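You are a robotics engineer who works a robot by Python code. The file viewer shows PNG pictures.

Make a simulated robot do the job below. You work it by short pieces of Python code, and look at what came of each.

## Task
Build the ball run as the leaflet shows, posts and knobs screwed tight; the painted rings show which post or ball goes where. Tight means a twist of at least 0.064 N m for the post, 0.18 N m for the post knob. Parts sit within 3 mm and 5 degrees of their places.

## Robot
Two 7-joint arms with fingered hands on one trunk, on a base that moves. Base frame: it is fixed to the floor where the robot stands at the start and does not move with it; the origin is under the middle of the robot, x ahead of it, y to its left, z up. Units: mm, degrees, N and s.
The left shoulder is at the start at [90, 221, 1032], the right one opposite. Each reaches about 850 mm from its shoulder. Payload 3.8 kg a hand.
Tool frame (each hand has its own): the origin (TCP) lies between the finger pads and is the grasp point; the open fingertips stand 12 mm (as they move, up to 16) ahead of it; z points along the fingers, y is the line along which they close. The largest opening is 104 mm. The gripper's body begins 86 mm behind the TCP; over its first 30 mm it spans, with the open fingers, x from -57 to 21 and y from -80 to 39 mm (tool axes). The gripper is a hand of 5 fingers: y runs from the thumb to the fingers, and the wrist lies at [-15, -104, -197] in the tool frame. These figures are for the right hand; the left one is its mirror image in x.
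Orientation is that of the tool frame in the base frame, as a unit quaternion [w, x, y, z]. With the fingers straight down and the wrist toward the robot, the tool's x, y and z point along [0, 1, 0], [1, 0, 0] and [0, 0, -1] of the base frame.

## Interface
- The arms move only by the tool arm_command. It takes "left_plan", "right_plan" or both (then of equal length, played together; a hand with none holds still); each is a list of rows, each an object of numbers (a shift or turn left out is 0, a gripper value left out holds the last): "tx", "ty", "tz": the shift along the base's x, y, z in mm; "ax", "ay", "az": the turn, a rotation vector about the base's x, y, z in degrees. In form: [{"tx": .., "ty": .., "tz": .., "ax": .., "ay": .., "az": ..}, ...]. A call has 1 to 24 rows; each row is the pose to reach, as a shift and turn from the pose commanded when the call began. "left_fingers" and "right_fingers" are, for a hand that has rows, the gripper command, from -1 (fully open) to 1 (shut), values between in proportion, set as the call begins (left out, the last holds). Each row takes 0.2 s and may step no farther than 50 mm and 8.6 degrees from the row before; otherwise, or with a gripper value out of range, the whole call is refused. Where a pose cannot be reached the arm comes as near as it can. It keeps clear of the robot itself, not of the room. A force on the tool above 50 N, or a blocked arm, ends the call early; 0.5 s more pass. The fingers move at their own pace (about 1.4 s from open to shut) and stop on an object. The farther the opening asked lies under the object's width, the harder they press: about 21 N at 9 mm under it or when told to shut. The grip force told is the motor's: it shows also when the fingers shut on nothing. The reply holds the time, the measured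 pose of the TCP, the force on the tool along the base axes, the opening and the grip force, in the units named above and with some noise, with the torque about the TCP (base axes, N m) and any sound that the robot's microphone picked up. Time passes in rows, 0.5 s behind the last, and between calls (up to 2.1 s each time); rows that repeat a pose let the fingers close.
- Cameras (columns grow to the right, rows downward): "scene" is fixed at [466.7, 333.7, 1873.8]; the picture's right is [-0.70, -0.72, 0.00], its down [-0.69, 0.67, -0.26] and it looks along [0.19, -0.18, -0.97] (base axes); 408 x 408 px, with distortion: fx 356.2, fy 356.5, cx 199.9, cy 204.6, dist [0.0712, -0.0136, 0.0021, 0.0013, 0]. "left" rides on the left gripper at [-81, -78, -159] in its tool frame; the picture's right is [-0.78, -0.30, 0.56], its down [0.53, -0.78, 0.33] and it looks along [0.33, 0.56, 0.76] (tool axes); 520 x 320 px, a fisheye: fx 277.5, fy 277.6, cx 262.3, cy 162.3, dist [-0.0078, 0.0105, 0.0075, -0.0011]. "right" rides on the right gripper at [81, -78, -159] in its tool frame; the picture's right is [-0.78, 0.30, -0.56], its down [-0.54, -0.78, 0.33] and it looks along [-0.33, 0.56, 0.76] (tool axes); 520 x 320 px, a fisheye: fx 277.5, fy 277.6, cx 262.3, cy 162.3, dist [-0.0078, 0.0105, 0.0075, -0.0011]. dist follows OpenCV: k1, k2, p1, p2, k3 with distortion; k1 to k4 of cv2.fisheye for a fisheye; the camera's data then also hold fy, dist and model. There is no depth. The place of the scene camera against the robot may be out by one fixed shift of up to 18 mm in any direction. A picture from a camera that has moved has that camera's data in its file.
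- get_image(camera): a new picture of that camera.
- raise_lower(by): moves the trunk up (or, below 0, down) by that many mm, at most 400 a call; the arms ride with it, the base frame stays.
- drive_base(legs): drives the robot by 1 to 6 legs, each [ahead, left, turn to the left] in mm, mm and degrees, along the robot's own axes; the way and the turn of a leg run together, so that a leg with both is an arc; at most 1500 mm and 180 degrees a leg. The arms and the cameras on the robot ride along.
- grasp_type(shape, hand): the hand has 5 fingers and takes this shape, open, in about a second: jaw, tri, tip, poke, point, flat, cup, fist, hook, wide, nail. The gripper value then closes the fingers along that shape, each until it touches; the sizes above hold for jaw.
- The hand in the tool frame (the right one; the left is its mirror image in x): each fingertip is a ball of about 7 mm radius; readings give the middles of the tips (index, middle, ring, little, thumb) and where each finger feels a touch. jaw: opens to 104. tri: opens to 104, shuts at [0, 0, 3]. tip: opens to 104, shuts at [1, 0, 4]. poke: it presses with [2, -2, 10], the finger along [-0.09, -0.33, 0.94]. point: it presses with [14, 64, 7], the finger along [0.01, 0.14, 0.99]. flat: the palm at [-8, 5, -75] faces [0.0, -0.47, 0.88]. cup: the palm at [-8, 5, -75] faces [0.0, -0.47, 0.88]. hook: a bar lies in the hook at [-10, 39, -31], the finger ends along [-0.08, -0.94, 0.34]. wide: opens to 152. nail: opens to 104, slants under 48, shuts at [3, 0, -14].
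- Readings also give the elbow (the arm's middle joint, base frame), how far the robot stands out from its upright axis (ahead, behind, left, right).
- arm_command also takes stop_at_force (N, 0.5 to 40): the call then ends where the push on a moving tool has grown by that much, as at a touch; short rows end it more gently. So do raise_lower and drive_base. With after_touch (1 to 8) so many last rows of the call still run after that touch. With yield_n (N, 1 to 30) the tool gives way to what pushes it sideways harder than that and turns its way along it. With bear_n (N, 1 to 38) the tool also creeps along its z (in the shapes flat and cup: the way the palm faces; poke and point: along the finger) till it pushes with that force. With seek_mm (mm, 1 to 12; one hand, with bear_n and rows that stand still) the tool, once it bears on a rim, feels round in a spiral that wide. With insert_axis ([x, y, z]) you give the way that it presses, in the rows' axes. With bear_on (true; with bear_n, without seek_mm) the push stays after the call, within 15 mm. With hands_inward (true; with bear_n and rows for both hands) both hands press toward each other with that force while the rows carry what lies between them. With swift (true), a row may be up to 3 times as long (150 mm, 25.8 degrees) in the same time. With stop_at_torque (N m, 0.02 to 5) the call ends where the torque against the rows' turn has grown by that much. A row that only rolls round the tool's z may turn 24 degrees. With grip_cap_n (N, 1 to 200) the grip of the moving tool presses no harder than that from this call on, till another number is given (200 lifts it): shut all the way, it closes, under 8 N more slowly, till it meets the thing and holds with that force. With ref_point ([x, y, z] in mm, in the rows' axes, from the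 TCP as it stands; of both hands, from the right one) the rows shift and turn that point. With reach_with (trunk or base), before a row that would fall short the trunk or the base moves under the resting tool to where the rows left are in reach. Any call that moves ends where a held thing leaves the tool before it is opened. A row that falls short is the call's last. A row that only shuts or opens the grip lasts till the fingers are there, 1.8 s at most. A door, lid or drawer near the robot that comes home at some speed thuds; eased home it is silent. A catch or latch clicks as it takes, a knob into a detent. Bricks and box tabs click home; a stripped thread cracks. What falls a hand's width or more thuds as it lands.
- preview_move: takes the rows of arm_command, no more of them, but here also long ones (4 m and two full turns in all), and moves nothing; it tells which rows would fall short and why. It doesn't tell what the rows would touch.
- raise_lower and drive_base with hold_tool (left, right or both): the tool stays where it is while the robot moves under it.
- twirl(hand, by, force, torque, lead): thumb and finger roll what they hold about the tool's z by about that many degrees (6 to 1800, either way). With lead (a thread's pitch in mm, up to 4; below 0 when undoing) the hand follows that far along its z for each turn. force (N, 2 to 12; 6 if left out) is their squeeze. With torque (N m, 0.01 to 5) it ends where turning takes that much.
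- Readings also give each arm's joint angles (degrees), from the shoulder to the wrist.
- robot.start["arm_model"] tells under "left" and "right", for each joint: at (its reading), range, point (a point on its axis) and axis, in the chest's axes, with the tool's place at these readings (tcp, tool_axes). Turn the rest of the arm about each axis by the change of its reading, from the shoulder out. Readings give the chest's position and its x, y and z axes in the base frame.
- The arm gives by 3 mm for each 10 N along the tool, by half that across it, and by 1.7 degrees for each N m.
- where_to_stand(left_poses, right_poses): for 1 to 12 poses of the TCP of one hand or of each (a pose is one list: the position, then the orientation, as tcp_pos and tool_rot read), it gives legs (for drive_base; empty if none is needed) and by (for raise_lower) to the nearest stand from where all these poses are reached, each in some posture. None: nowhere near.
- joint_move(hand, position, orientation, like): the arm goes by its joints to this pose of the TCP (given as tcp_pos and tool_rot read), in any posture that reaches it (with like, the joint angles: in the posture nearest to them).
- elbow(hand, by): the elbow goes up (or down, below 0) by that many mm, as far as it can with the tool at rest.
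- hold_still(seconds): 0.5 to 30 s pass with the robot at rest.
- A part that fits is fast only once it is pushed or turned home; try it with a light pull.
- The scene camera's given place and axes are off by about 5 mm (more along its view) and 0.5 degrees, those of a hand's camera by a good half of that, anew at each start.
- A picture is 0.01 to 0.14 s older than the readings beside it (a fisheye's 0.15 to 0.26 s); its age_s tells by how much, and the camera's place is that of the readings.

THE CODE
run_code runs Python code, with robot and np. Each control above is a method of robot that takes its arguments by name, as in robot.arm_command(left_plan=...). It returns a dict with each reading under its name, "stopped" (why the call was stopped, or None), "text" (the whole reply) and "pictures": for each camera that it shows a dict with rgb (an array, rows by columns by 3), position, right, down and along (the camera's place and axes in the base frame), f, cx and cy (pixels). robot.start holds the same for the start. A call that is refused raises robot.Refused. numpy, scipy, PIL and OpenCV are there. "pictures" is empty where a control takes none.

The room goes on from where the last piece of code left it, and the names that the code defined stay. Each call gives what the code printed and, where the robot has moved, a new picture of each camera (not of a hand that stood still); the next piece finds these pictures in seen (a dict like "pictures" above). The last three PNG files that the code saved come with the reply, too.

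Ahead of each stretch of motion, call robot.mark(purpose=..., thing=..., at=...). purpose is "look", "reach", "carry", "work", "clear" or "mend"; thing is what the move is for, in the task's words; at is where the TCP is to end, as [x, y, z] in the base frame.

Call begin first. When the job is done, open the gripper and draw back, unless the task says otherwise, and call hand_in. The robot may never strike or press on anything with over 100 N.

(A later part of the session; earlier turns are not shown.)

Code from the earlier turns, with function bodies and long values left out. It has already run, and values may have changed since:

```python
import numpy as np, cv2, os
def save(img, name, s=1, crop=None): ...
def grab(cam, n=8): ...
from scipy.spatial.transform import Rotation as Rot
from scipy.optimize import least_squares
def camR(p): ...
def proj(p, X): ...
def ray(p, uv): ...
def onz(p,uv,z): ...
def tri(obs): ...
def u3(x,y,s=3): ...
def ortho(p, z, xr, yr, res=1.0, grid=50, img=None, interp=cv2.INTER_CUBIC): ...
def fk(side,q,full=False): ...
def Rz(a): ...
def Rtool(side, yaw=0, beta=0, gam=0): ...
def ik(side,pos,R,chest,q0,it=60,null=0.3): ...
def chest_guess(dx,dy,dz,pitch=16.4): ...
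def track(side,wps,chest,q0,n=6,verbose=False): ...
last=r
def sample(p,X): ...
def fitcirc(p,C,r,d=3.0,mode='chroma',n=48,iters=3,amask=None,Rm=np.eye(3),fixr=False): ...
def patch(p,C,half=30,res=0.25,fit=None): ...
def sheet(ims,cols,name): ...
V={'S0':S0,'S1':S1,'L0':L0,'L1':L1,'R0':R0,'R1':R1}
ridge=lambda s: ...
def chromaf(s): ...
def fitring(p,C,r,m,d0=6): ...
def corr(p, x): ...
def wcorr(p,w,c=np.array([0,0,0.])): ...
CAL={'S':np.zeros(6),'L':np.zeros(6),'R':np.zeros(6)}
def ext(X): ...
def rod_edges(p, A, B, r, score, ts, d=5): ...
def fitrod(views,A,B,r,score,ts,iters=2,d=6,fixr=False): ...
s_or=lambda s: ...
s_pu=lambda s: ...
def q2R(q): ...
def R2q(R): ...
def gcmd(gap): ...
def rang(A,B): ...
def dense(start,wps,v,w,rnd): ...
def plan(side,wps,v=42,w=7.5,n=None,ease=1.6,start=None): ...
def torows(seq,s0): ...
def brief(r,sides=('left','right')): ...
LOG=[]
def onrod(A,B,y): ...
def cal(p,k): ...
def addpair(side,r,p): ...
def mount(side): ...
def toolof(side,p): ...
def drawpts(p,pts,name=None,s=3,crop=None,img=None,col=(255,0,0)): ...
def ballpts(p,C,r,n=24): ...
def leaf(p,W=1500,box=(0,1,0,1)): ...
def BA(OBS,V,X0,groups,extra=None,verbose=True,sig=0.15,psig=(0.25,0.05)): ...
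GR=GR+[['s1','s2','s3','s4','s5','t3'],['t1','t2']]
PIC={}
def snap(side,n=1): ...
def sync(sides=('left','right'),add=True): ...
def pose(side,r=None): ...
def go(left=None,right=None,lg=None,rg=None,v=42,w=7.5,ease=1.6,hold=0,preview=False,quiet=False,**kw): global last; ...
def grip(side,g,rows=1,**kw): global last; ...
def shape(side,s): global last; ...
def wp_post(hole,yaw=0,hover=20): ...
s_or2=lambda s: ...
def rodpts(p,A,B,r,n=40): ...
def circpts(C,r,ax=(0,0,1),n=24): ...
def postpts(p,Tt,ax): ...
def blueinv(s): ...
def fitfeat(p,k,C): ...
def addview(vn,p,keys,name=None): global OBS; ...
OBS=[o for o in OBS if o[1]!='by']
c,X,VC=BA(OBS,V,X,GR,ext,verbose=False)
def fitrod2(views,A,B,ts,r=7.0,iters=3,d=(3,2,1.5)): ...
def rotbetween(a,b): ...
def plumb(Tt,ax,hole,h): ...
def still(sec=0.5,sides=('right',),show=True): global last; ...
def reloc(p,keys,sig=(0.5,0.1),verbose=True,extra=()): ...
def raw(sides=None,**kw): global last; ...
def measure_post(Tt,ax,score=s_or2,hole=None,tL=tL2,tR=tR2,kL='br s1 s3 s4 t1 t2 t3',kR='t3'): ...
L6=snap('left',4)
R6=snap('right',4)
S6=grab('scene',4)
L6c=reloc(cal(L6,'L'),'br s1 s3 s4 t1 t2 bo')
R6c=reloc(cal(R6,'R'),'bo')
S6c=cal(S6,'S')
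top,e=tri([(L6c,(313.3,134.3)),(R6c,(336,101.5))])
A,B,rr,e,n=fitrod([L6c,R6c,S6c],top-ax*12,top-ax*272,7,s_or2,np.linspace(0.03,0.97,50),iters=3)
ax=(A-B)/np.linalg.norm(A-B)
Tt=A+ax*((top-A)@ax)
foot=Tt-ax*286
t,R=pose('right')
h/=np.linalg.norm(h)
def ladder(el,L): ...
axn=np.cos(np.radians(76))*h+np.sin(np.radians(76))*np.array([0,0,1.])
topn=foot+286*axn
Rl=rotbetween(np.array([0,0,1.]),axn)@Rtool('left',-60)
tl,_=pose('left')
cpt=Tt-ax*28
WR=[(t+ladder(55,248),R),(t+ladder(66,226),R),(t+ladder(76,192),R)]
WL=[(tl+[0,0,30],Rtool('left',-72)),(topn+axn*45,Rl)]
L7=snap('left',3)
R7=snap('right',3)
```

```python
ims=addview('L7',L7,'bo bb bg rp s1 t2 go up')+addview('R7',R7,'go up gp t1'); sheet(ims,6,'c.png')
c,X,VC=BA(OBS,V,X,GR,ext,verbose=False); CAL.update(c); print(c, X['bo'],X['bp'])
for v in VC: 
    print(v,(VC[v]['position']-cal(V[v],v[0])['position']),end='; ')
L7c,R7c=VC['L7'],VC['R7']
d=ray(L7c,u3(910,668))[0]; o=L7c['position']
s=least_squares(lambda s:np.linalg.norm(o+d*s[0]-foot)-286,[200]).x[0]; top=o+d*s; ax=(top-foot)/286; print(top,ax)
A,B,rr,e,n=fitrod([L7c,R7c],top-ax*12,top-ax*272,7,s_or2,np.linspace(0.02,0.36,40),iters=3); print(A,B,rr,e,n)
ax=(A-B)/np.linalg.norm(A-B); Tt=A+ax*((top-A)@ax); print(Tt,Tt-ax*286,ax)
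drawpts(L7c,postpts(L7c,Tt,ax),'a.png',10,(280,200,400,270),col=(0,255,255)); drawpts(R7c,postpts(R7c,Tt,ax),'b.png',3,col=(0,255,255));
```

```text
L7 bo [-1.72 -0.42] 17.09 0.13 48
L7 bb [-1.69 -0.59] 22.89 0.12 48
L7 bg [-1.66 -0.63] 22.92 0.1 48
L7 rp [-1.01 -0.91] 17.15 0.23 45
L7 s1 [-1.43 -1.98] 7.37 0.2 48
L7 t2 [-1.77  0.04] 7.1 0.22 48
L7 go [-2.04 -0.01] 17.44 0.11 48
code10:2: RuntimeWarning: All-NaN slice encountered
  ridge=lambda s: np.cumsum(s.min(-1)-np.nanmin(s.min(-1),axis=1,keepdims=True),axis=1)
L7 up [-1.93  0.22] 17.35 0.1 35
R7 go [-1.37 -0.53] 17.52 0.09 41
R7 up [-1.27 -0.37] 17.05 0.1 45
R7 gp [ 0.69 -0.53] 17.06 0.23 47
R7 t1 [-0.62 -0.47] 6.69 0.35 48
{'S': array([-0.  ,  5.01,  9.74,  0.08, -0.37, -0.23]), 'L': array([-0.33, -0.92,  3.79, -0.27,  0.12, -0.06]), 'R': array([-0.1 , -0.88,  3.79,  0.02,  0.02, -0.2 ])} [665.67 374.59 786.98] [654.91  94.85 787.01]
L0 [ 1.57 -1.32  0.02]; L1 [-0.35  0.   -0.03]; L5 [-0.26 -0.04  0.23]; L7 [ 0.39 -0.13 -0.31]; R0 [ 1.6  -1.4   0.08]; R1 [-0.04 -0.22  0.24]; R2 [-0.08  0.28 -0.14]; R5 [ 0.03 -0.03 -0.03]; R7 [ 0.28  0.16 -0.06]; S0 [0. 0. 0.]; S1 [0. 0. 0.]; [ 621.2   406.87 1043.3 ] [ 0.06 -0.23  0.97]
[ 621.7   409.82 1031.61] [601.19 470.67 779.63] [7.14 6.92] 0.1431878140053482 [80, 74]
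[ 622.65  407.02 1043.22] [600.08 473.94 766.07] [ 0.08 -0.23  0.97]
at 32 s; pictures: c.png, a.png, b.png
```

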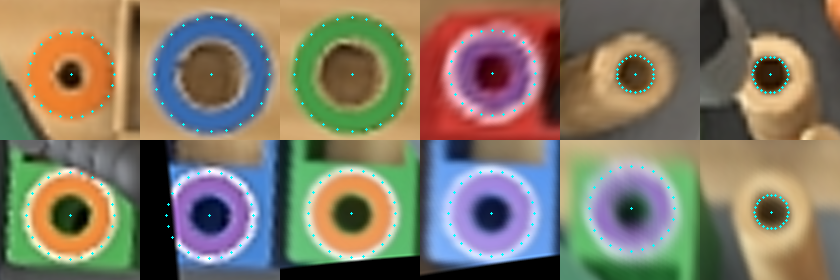

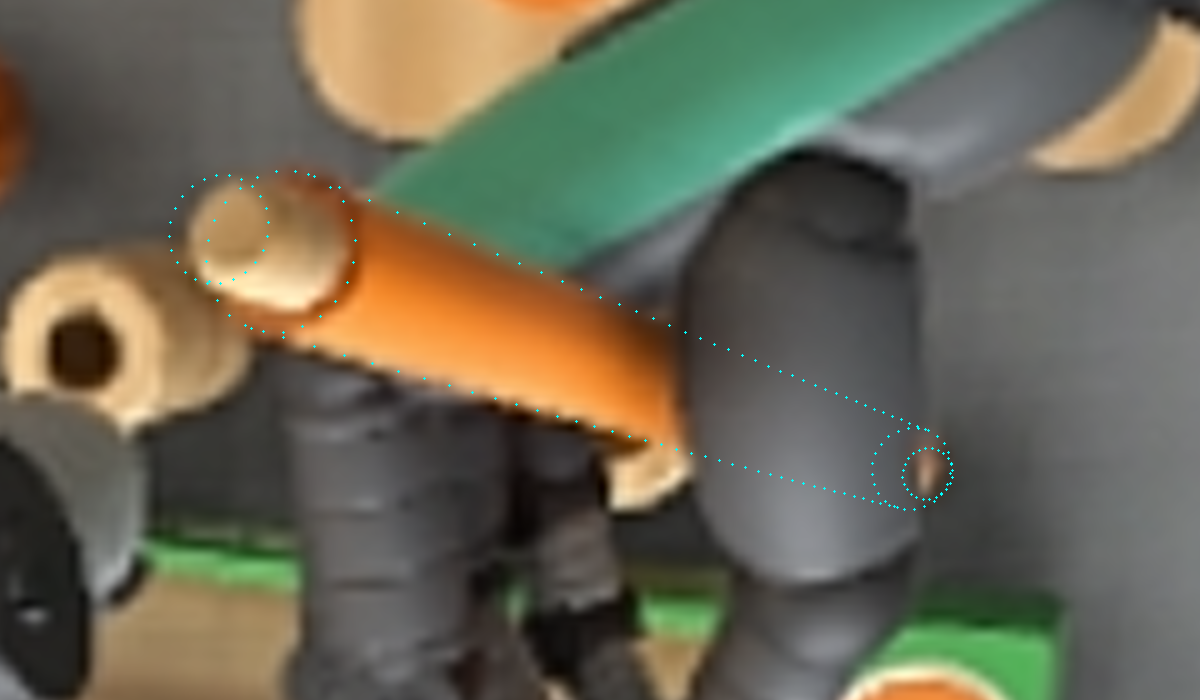

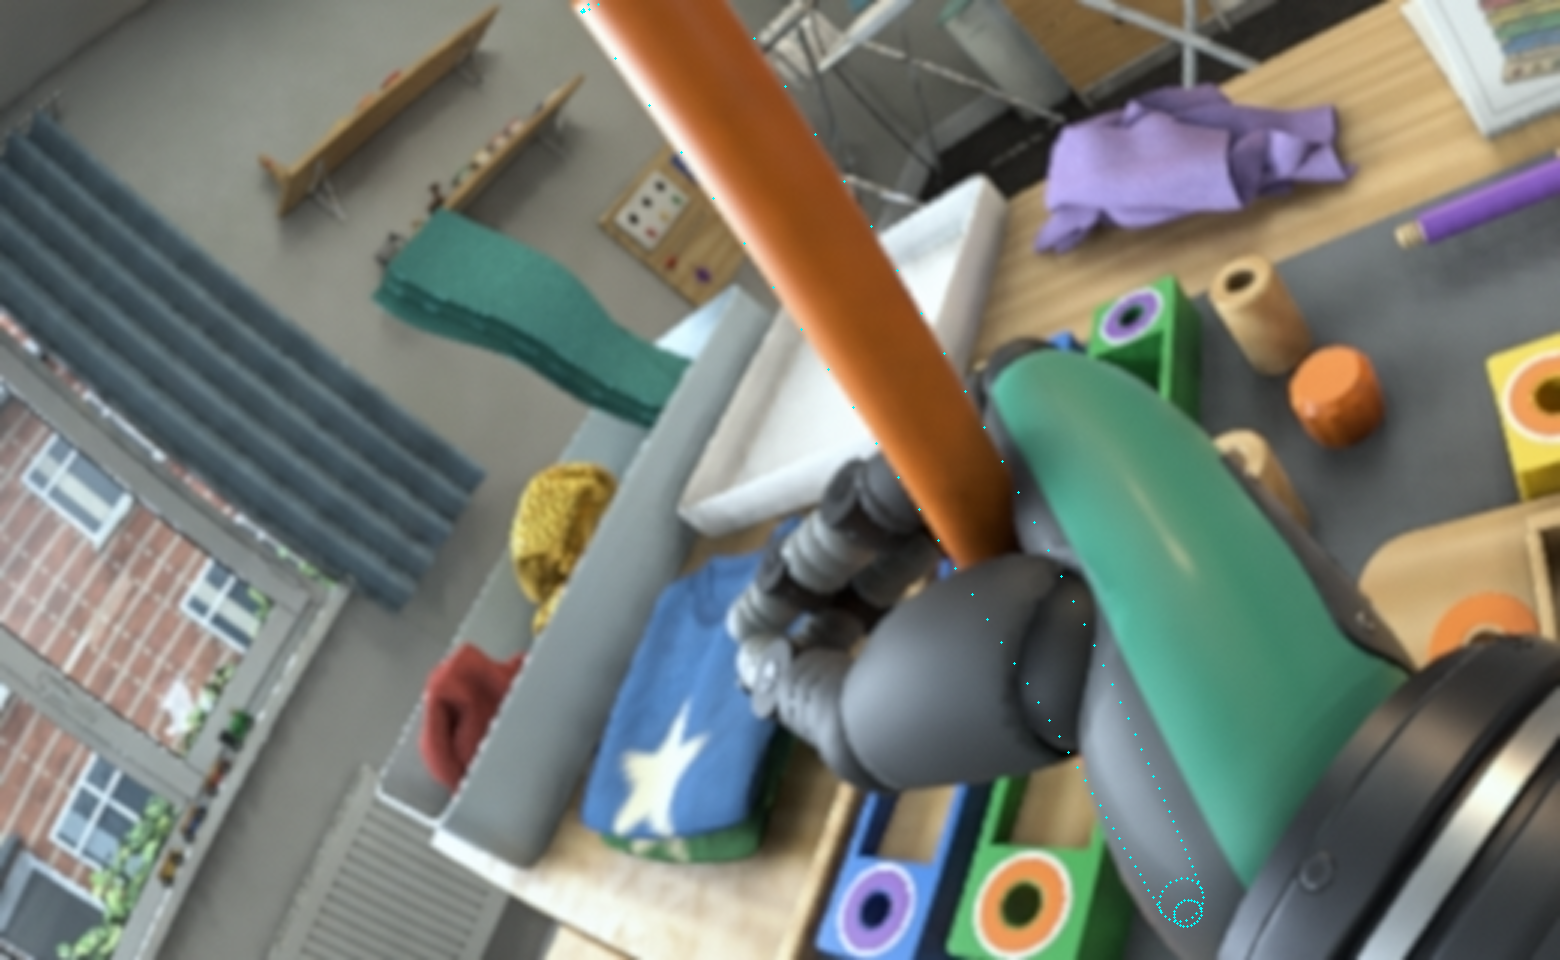

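```python
Rl=rotbetween(np.array([0,0,1.]),ax)@Rtool('left',-60); Pl=Tt-ax*20-Rl@np.array([0,0,2.5])
robot.mark(purpose="mend", thing="orange post", at=Pl.round().tolist())
r=go(left=[(Pl+ax*35,Rl),(Pl,Rl)],v=18,lg=gcmd(30))
Lc=reloc(cal(snap('left',3),'L'),'bo bb bg rp s1 go'); Rc=reloc(cal(snap('right',3),'R'),'go up gp t1')
A,B,rr,e,n=fitrod([Lc,Rc],Tt-ax*12,Tt-ax*272,7,s_or2,np.linspace(0.02,0.36,40),iters=3); print(A,B,rr,e,n)
ax=(A-B)/np.linalg.norm(A-B); Tt=A+ax*((Tt-A)@ax)
def camtool(side,pc):
    # tool pose that goes with a re-anchored camera
    m,M=mount(side); x=CAL[side[0].upper()]
    Mc=M@Rot.from_rotvec(np.radians(x[3:])).as_matrix(); mc=m+M@x[:3]
    R=camR(pc).T@Mc.T; return pc['position']-R@mc,R
t,R=camtool('left',Lc); print(t,pose('left')[0],R.T@(Tt-ax*20-t),R.T@ax,r['left_fingertips'])
pts=np.vstack([postpts(Lc,Tt,ax)]+[ballpts(Lc,t+R@np.array(r['left_fingertips'][i]),6) for i in(0,4)])
drawpts(Lc,pts,'a.png',9,(220,160,380,280),col=(0,255,255));
```

```text
stopped: None | clock 33.4
  left [622.6, 410.8, 1024.4] [-0.128, 0.957, 0.261, -0.009] F [0.2, -0.4, 0.8] M [0.0, 0.02, -0.01] gap 30.4 grip 0.1 
     q [84.8, 54.9, -47.3, 104.7, 91.3, -97.9, -13.9] elbow [383.5, 649.5, 1072.4]
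   > left joints allow a turn about the tool's z of: [110.0, -190.0]
  at left [ 620.96  410.82 1025.55] err [-0.31 -0.3  -0.71] [0.41 0.13 0.45]
reloc ['bo', 'bb', 'bg', 'rp', 'go'] before [ 0.56 -0.29] x [-0.64  0.21 -0.17 -0.03 -0.05  0.03] rms 0.13
reloc ['go', 'up', 'gp', 't1'] before [-0.05 -0.52] x [ 0.21  0.12  0.53 -0.08  0.01  0.07] rms 0.05
[ 619.86  409.   1031.54] [602.4  470.41 779.48] [7.05 6.93] 0.06623665309361604 [80, 74]
[ 621.6   411.15 1026.09] [ 620.96  410.82 1025.55] [-2.22 -0.34  2.38] [-0.01 -0.01 -1.  ] [[-1.1, 21.7, 4.3], [9.3, -3.7, -46.3], [25.4, -7.3, -55.0], [36.7, -8.6, -61.5], [0.1, -23.3, 3.2]]
at 33 s; pictures: scene, left, a.png
```

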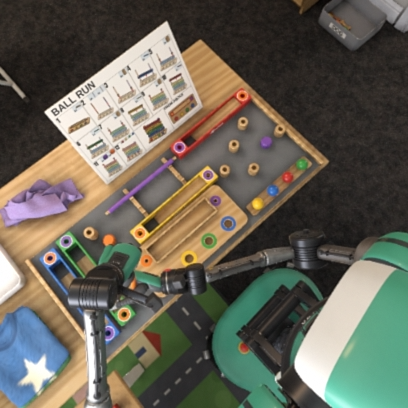

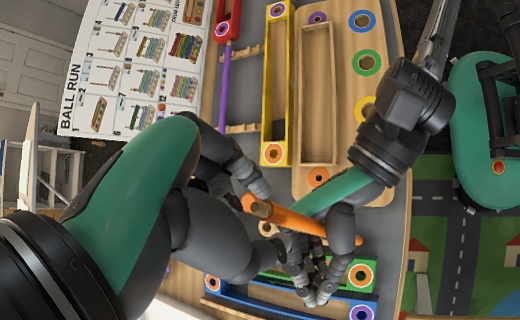

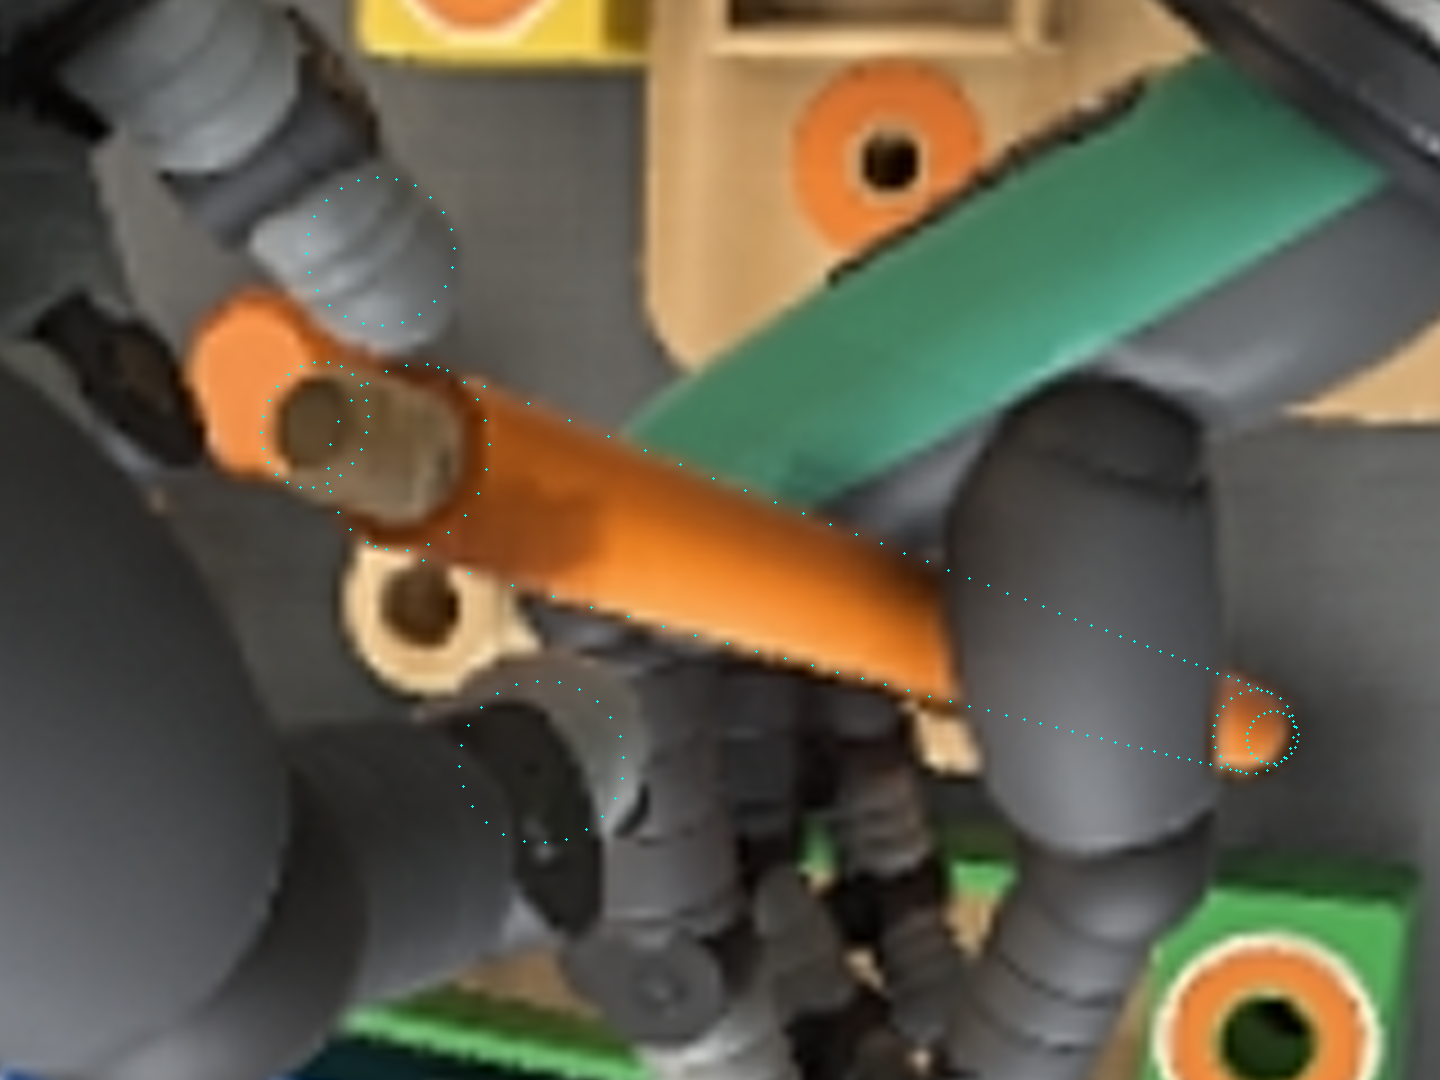

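```python
d=R@np.array([-1.9,-0.3,0])
r=raw(left_plan=[dict(tx=d[0],ty=d[1],tz=d[2])]*5,left_fingers=1.0,grip_cap_n=10); print(r['left_fingertips'])
Lc=reloc(cal(snap('left',3),'L'),'bo bb bg rp go'); Rc=reloc(cal(snap('right',3),'R'),'go up gp t1')
A,B,rr,e,n=fitrod([Lc,Rc],Tt-ax*12,Tt-ax*272,7,s_or2,np.linspace(0.05,0.36,40),iters=3); print(A,B,rr,e,n)
ax=(A-B)/np.linalg.norm(A-B); Tt=A+ax*((Tt-A)@ax)
t,R=camtool('left',Lc); print(t,pose('left')[0],R.T@(Tt-ax*20-t),R.T@ax)
drawpts(Lc,postpts(Lc,Tt,ax),'a.png',9,(220,160,380,280),col=(0,255,255));
```

```text
stopped: None | clock 34.9
  left [620.2, 411.6, 1024.1] [-0.128, 0.957, 0.261, -0.009] F [0.3, -0.6, 0.7] M [-0.03, -0.01, -0.02] gap 9.9 grip 10.5 
     q [84.6, 55.2, -47.2, 105.1, 91.4, -97.9, -13.6] elbow [385.5, 649.9, 1071.4]
   > left_mean force: [0.12, -0.01, 0.06]
   > left_touch: [[-1.2, 4.6, 3.2], -, -, -, [-0.1, -8.6, 1.8]]
   > right_mean force: [-0.24, 0.14, 0.02]
   > left joints allow a turn about the tool's z of: [110.0, -190.0]
  at left [ 620.1   410.27 1023.97]
[[-0.9, 9.4, 3.8], [9.1, -4.0, -49.9], [25.4, -7.2, -58.2], [35.9, -8.5, -65.3], [-0.5, -15.0, 3.0]]
reloc ['bo', 'bb', 'bg', 'rp', 'go'] before [ 0.11 -0.15] x [-0.49  0.26 -0.96 -0.01  0.    0.04] rms 0.1
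reloc ['go', 'up', 'gp', 't1'] before [-0.01 -0.57] x [ 0.16  0.16  0.5  -0.09  0.01  0.06] rms 0.05
[ 619.14  411.11 1032.07] [602.96 470.02 779.34] [7.04 6.94] 0.14241310174842559 [76, 80]
[ 620.07  410.67 1025.02] [ 620.1   410.27 1023.97] [-0.14 -2.4   1.38] [-0.01 -0.02 -1.  ]
at 35 s; pictures: scene, left, a.png
```

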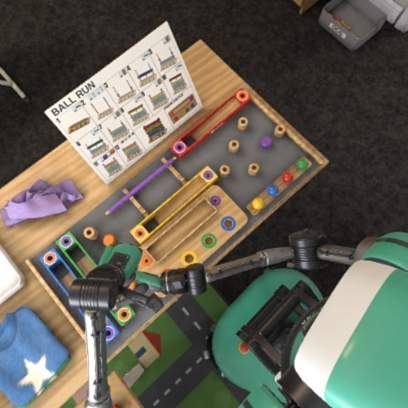

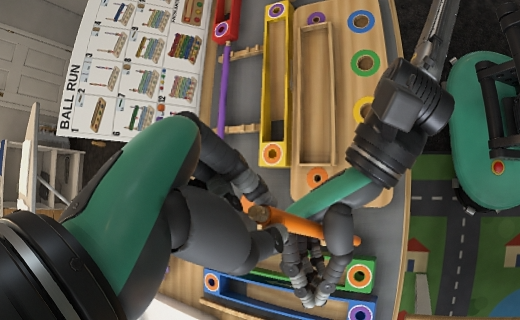

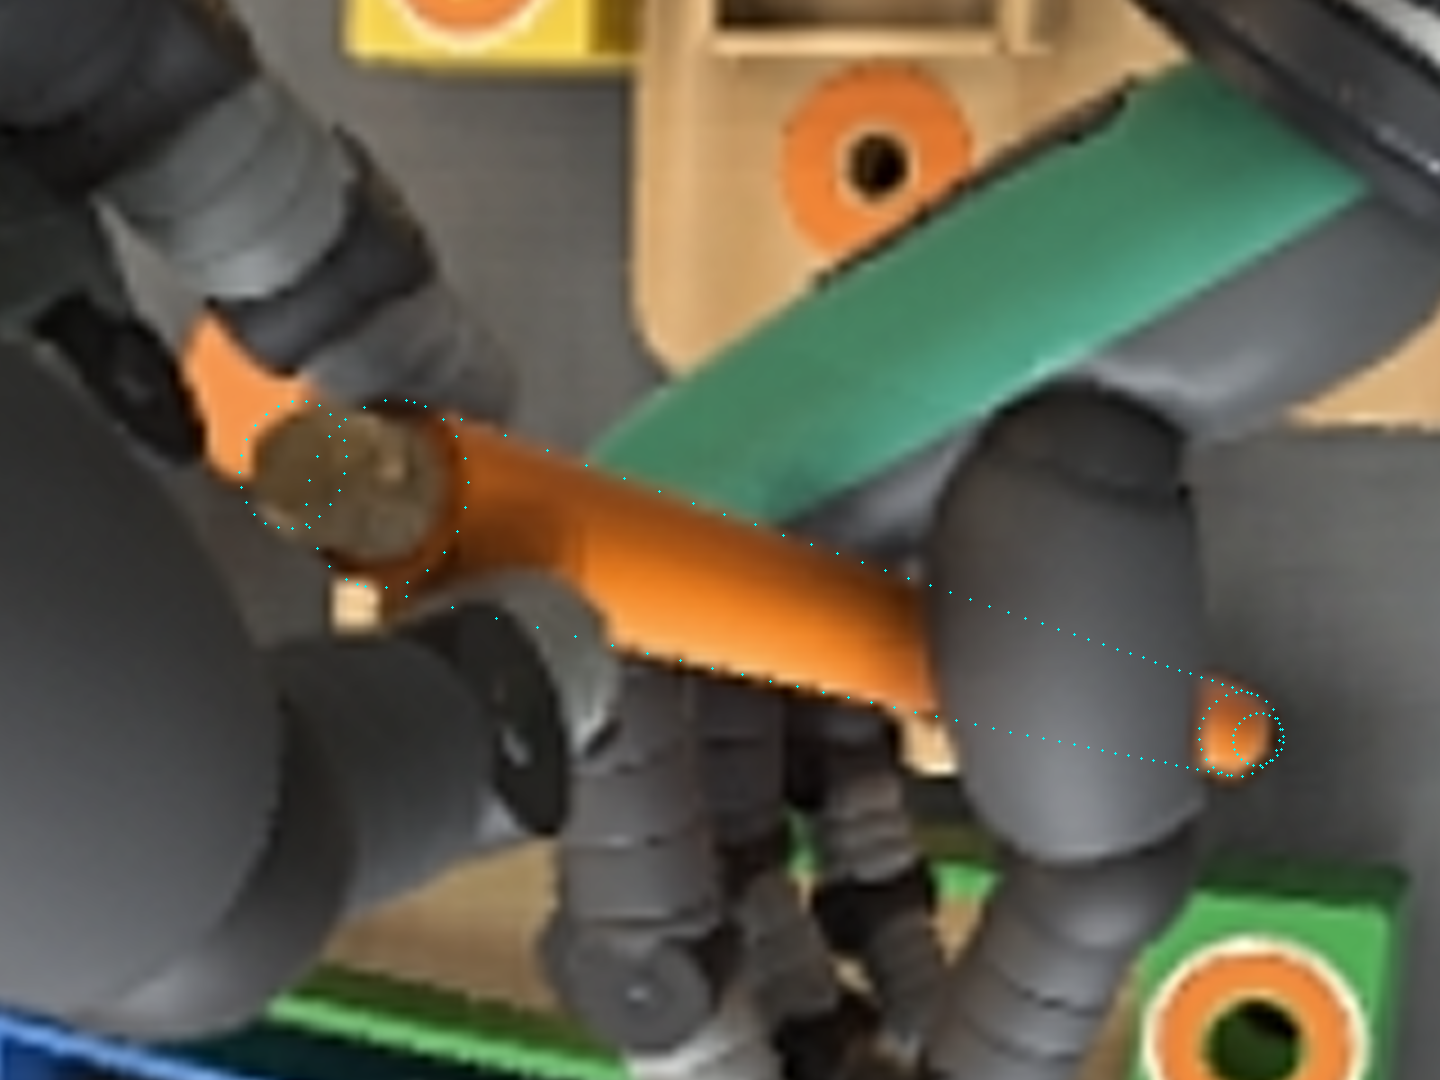

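```python
def go(left=None,right=None,lg=None,rg=None,v=42,w=7.5,ease=1.6,hold=0,preview=False,quiet=False,delay=None,vs=None,**kw):
    global last
    W={s:x for s,x in(('left',left),('right',right)) if x is not None}
    delay=delay or {}; vs=vs or {}
    n=max(len(plan(s,x,*vs.get(s,(v,w)),ease=ease))+delay.get(s,0) for s,x in W.items())
    seqs={}
    for s,x in W.items():
        dl=delay.get(s,0); n0=len(plan(s,x,*vs.get(s,(v,w)),ease=ease)); m=min(n-dl,max(n0,int(n0*1.5)))
        q=[pose(s)]*dl+plan(s,x,*vs.get(s,(v,w)),m,ease); seqs[s]=q+[q[-1]]*(n-len(q)+hold)
    n+=hold
    if preview:
        idx=list(range(n)) if n<=24 else list(np.linspace(0,n-1,24).round().astype(int))
        r=robot.preview_move(**{s+'_plan':torows([q[i] for i in idx],pose(s)) for s,q in seqs.items()}); print(n,'rows;',r['text']); return r
    chunks=[(0,n)] if n<=24 else [(0,n//2),(n//2,n)]
    ref={s:pose(s) for s in W}
    for a,b in chunks:
        args={s+'_plan':torows(q[a:b],ref[s]) for s,q in seqs.items()}
        if lg is not None and a==0: args['left_fingers']=lg
        if rg is not None and a==0: args['right_fingers']=rg
        r=robot.arm_command(**args,**kw); last=r; LOG.append(r)
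        ref={s:q[b-1] for s,q in seqs.items()}
        if r['stopped']: break
    sync()
    if not quiet:
        brief(r,tuple(W))
        for s in W:
            p,R=pose(s); print('  at',s,p,'err',p-W[s][-1][0],np.degrees(Rot.from_matrix(R@W[s][-1][1].T).as_rotvec()))
    return r
tl,Rl=pose('left'); tr,Rr=pose('right')
print([ (Rr.T@(Tt-ax*s-tr)).round() for s in(90,130,180)])
Tt_h,ax_h=Rl.T@(Tt-tl),Rl.T@ax
def plumbL(Tt,ax,hole,h,yaw=0):
    t,R=pose('left'); D=Rz(yaw)@rotbetween(ax,np.array([0,0,1.])); Bb=Tt-ax*286
    return hole+[0,0,h]+D@(t-Bb),D@R
Pn,Rn=plumbL(Tt,ax,X['bo'],12,yaw=0)
Rmid=Rot.from_rotvec(0.4*Rot.from_matrix(Rn@Rl.T).as_rotvec()).as_matrix()@Rl
WL=[(tl+[3,-2,38],Rl),(0.5*(tl+Pn)+[0,0,25],Rmid),(Pn,Rn)]
WR=[(tr+[0,-130,0],Rr),(np.array([650,260,925.]),Rtool('right',0,55)),(np.array([690,190,890.]),Rtool('right',0,0))]
go(left=WL,right=WR,delay={'right':2,'left':8},vs={'left':(16,3),'right':(35,7.5)},preview=True)
```

```text
[array([ 23.,  -3., -80.]), array([-14.,  -6., -67.]), array([-62., -10., -51.])]
19 rows; every row is in reach
left fingertips at the last pose, as now bent (base frame): [[671.0, 364.0, 1062.0], [674.0, 380.0, 1117.0], [686.0, 390.0, 1124.0], [695.0, 397.0, 1131.0], [659.0, 386.0, 1064.0]]
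right fingertips at the last pose, as now bent (base frame): [[695.0, 197.0, 886.0], [694.0, 180.0, 887.0], [695.0, 163.0, 891.0], [696.0, 148.0, 903.0], [687.0, 191.0, 888.0]]
at 35 s; pictures: scene
```

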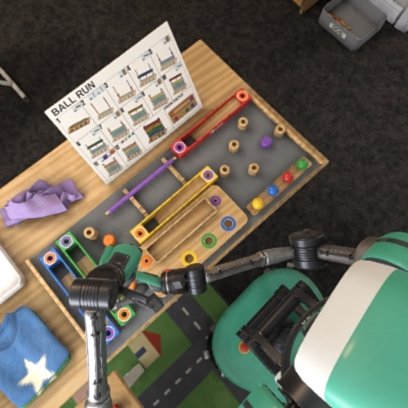

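```python
robot.mark(purpose="carry", thing="orange post", at=Pn.round().tolist())
r=go(left=WL,right=WR,delay={'right':2,'left':8},vs={'left':(16,3),'right':(35,7.5)},rg=gcmd(64)); print(r['left_fingertips'])
L8=snap('left',3); R8=snap('right',3)
t,R=pose('left'); Tt,ax=t+R@Tt_h,R@ax_h
Lc,Rc=cal(L8,'L'),cal(R8,'R')
drawpts(Lc,postpts(Lc,Tt,ax),'a.png',3,col=(0,255,255)); drawpts(Rc,postpts(Rc,Tt,ax),'b.png',3,col=(0,255,255));
```

```text
stopped: None | clock 39.9
  left [668.2, 372.9, 1067.4] [-0.011, 0.965, 0.261, -0.006] F [0.2, 0.4, 0.1] M [0.0, -0.01, 0.0] gap 8.4 grip 9.7 
     q [86.2, 47.6, -43.0, 94.5, 93.4, -92.2, -15.7] elbow [410.4, 624.6, 1072.3]
  right [691.0, 191.3, 892.3] [0.002, 0.707, 0.708, -0.001] F [0.2, -0.2, -0.4] M [0.03, -0.01, -0.03] gap 63.4 grip 0.2 
     q [94.0, 26.5, -85.4, 101.6, 48.4, -83.8, 75.8] elbow [476.0, -121.7, 1073.5]
   > left_touch: [[-0.5, 4.7, 3.6], -, -, -, [-1.3, -9.3, 2.9]]
   > left joints allow a turn about the tool's z of: [80.0, -190.0]
   > right joints allow a turn about the tool's z of: [120.0, -160.0]
  at left [ 666.46  372.8  1066.83] err [-0.66  0.86  1.45] [ 0.27 -0.19 -0.05]
  at right [690.5  192.01 890.14] err [0.5  2.01 0.14] [-0.27 -0.13  0.04]
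[[-0.9, 9.4, 3.8], [8.2, -1.7, -59.3], [25.3, -5.6, -66.0], [37.5, -6.3, -69.5], [-0.7, -14.8, 3.0]]
at 40 s; pictures: scene, right, left, a.png, b.png
```

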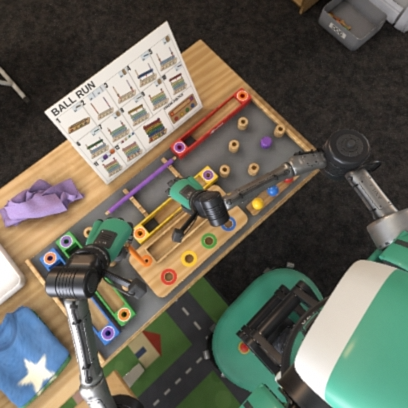

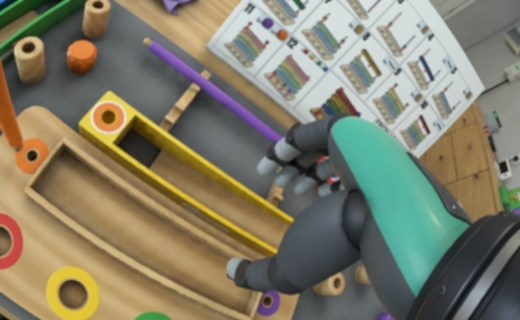

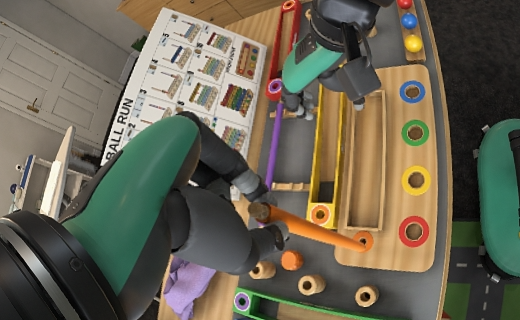

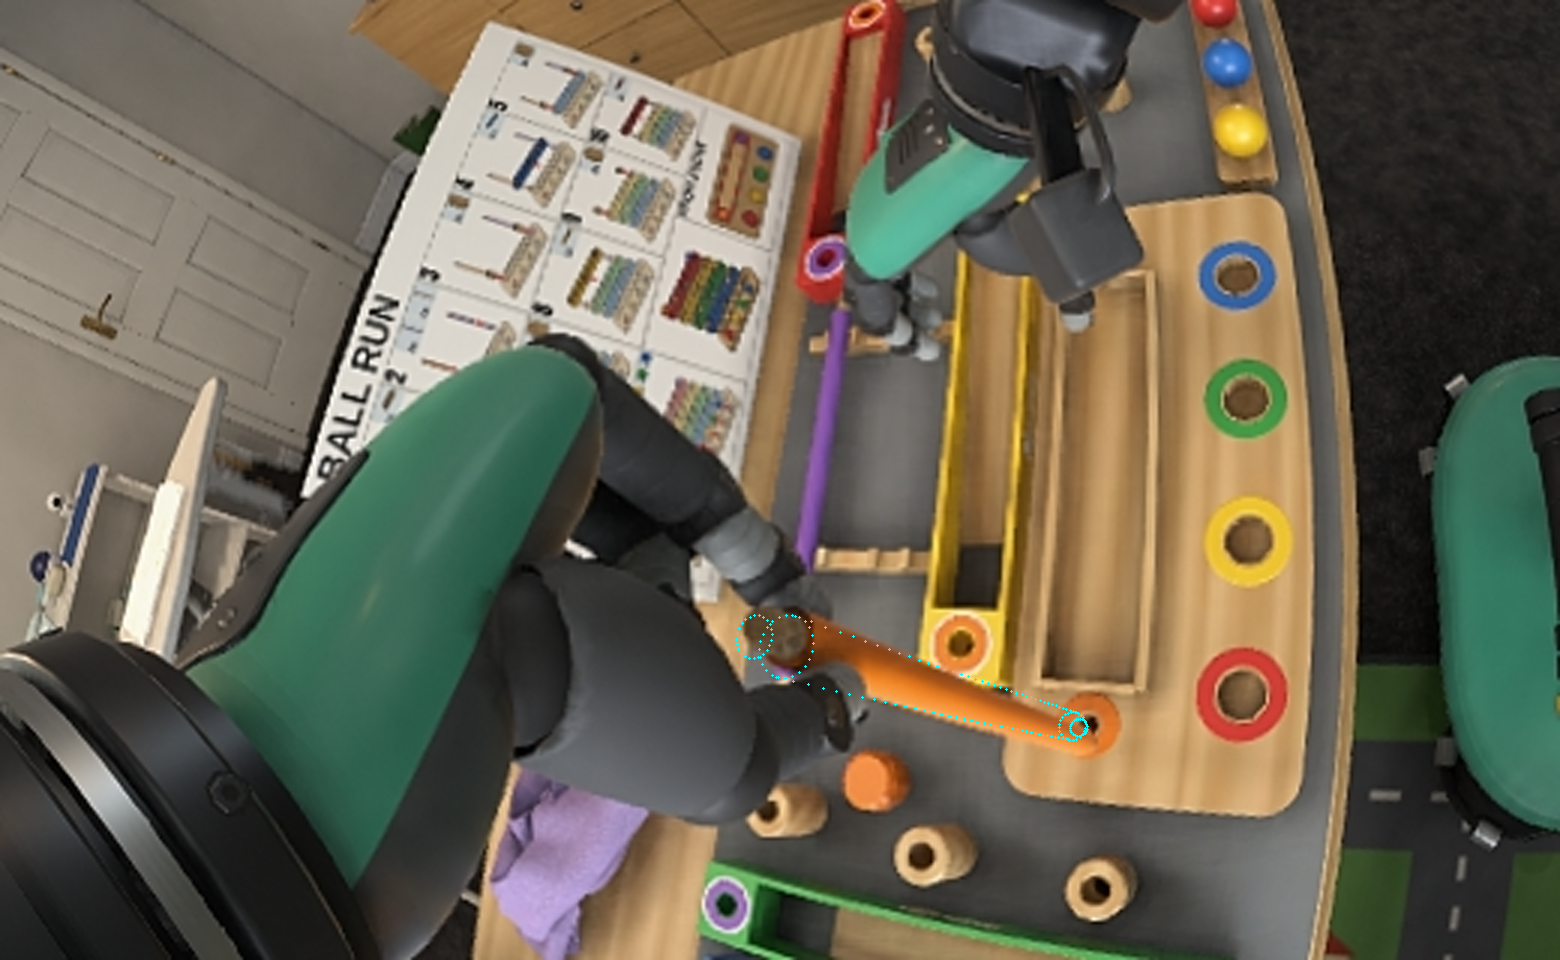

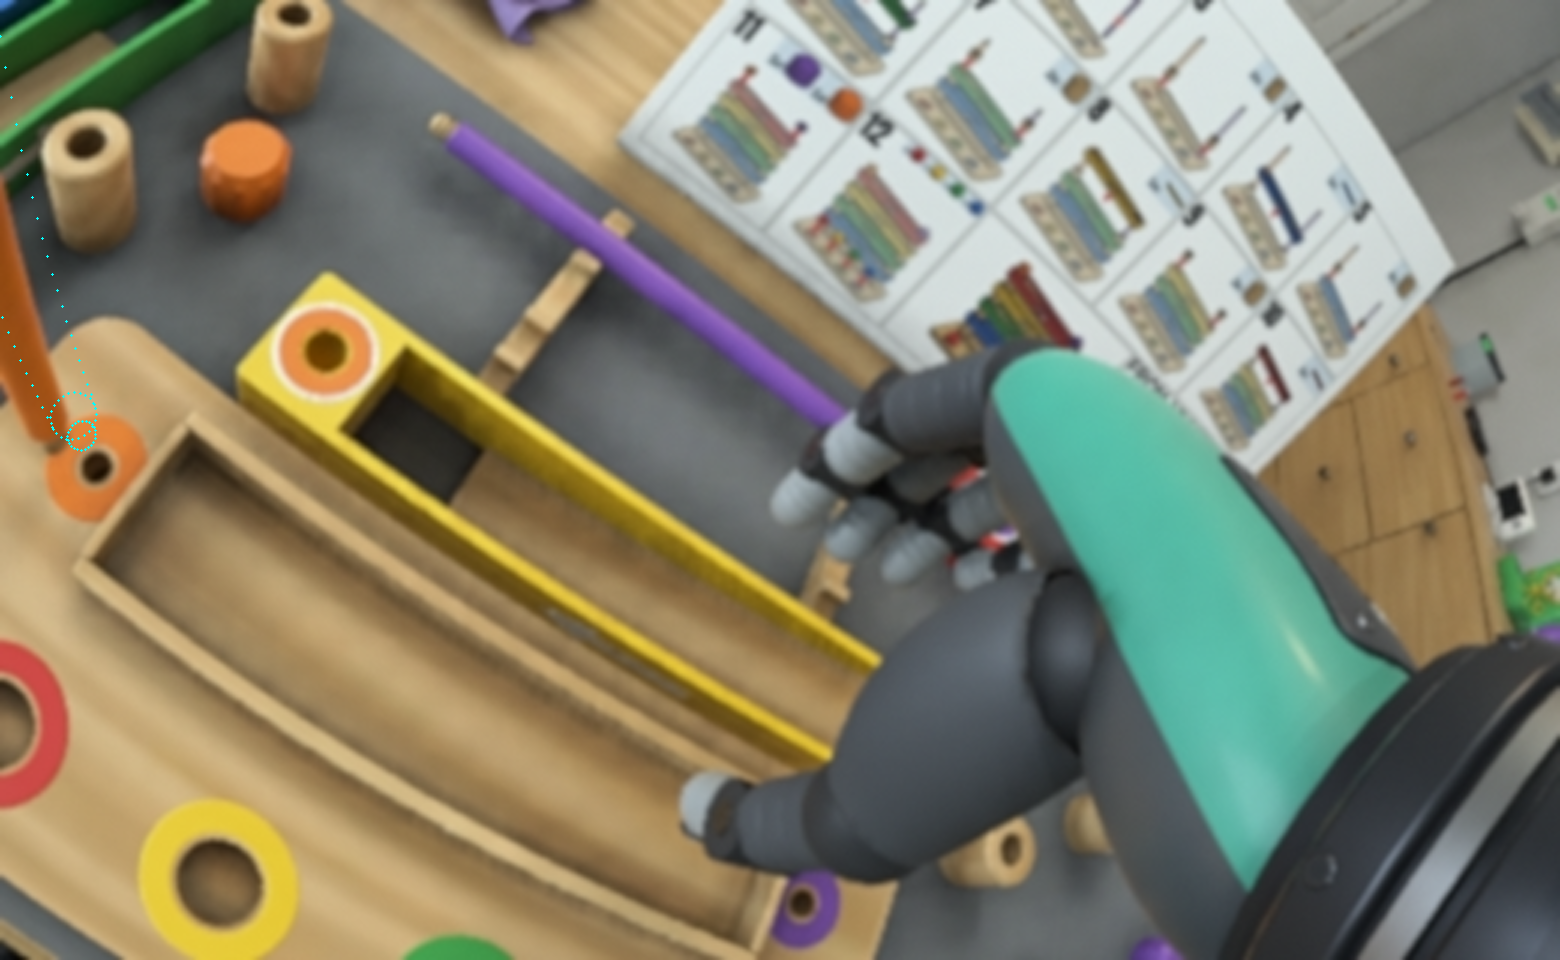

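```python
ims=addview('L8',L8,'br bg bb t2 t3 gp ro')+addview('R8',R8,'bo t2 bp')
c,X,VC=BA(OBS,V,X,GR,ext,verbose=False); CAL.update(c); print(c, X['bo'],X['bp'])
def measure_hang(Tt,ax,hole,kL,kR,score=s_or2,tR=np.linspace(0.75,0.97,15),fresh=True):
    if fresh: snap('left',3); snap('right',3)
    Lc,Rc=reloc(cal(PIC['left'],'L'),kL,sig=(0.6,0.12)),reloc(cal(PIC['right'],'R'),kR,sig=(0.6,0.12))
    t,R=camtool('left',Lc); 
    A,B=Tt-ax*12,Tt-ax*272
    for it,d in enumerate((9,5,3)):
        E=[(Lc,rod_edges(Lc,A,B,7,score,np.linspace(0.12,0.85,40),d)),(Rc,rod_edges(Rc,A,B,7,score,tR,d))]
        E=[(p,ray(p,e)) for p,e in E if len(e)]
        def res(x):
            a=A+np.r_[x[:2],0]; b=B+np.r_[x[2:4],0]; o=[]
            for i,(p,dd) in enumerate(E):
                n=np.cross(dd,b-a); n/=np.linalg.norm(n,axis=1)[:,None]; o.append(np.abs(n@(a-p['position']))-x[4+i])
            pin=R.T@(a+(b-a)*8/260-t)
            return np.concatenate(o+[(pin[:2]-PINXY)*0.7,x[:4]*0.01])
        s=least_squares(res,np.r_[np.zeros(4),[7]*len(E)],loss='cauchy',f_scale=0.3); x=s.x
        A,B=A+np.r_[x[:2],0],B+np.r_[x[2:4],0]
    ax=(A-B)/np.linalg.norm(A-B); Tt=A+ax*12
    print('top',Tt,'tip',Tt-ax*286,'tip-hole',Tt-ax*286-hole,'lean',np.degrees(ax[:2]),x[4:],[len(e) for _,e in E],'pin',R.T@(Tt-ax*20-t))
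    for p,nm,s in((Lc,'a.png',9),(Rc,'b.png',12)):
        pts=np.vstack([postpts(p,Tt,ax),circpts(hole,16.7),circpts(hole,5.3)])
        uv=proj(p,pts if p is Lc else np.vstack([circpts(hole,25),circpts(hole+[0,0,60],25)])); lo=np.maximum(uv.min(0)-12,0).astype(int); hi=np.minimum(uv.max(0)+12,[520,320]).astype(int)
        drawpts(p,pts,nm,s,(lo[0],lo[1],hi[0],hi[1]),col=(0,255,255))
    return Tt,ax
PINXY=np.array([-0.8,-2.4])
ax0=Tt-(Tt-ax*286+[-5,6,0]); ax0/=np.linalg.norm(ax0)
Tt,ax=measure_hang(Tt,ax0,X['bo'],'br bg bb t2 t3 gp','bo t2 bp',fresh=False)
```

```text
L8 br [-1.33 -0.07] 23.33 0.1 48
L8 bg [-1.16  0.24] 22.93 0.1 48
L8 bb [-1.07  0.43] 22.79 0.11 48
L8 t2 [-1.07 -0.21] 7.63 0.1 48
L8 t3 [-1.3  -0.26] 7.73 0.11 48
L8 gp [-1.29  0.08] 17.25 0.12 48
L8 ro [-0.96  1.89] 16.88 0.42 37
R8 bo [-1.97 -2.86] 16.84 0.09 37
R8 t2 [-3.56 -4.75] 6.98 0.09 48
R8 bp [-0.89 -2.36] 16.81 0.11 29
{'S': array([ 0.19,  5.54,  9.49,  0.1 , -0.35, -0.2 ]), 'L': array([-0.64, -0.74,  3.66, -0.21,  0.16, -0.05]), 'R': array([ 0.07, -1.35,  3.27, -0.03, -0.  , -0.12])} [665.2  374.26 787.29] [654.45  94.52 787.33]
reloc ['br', 'bg', 'bb', 't2', 't3', 'gp'] before [0.48 0.12] x [-0.39  0.17  0.05  0.04 -0.06 -0.01] rms 0.07
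reloc ['bo', 't2', 'bp'] before [0.65 2.07] x [ 0.26 -0.56 -0.54  0.18 -0.12  0.28] rms 0.16
top [ 664.3   373.58 1086.44] tip [671.06 381.93 800.64] tip-hole [ 5.86  7.67 13.35] lean [-1.35 -1.67] [7.12] [66] pin [-1.25 -2.2   0.67]
at 40 s; pictures: a.png, b.png
```

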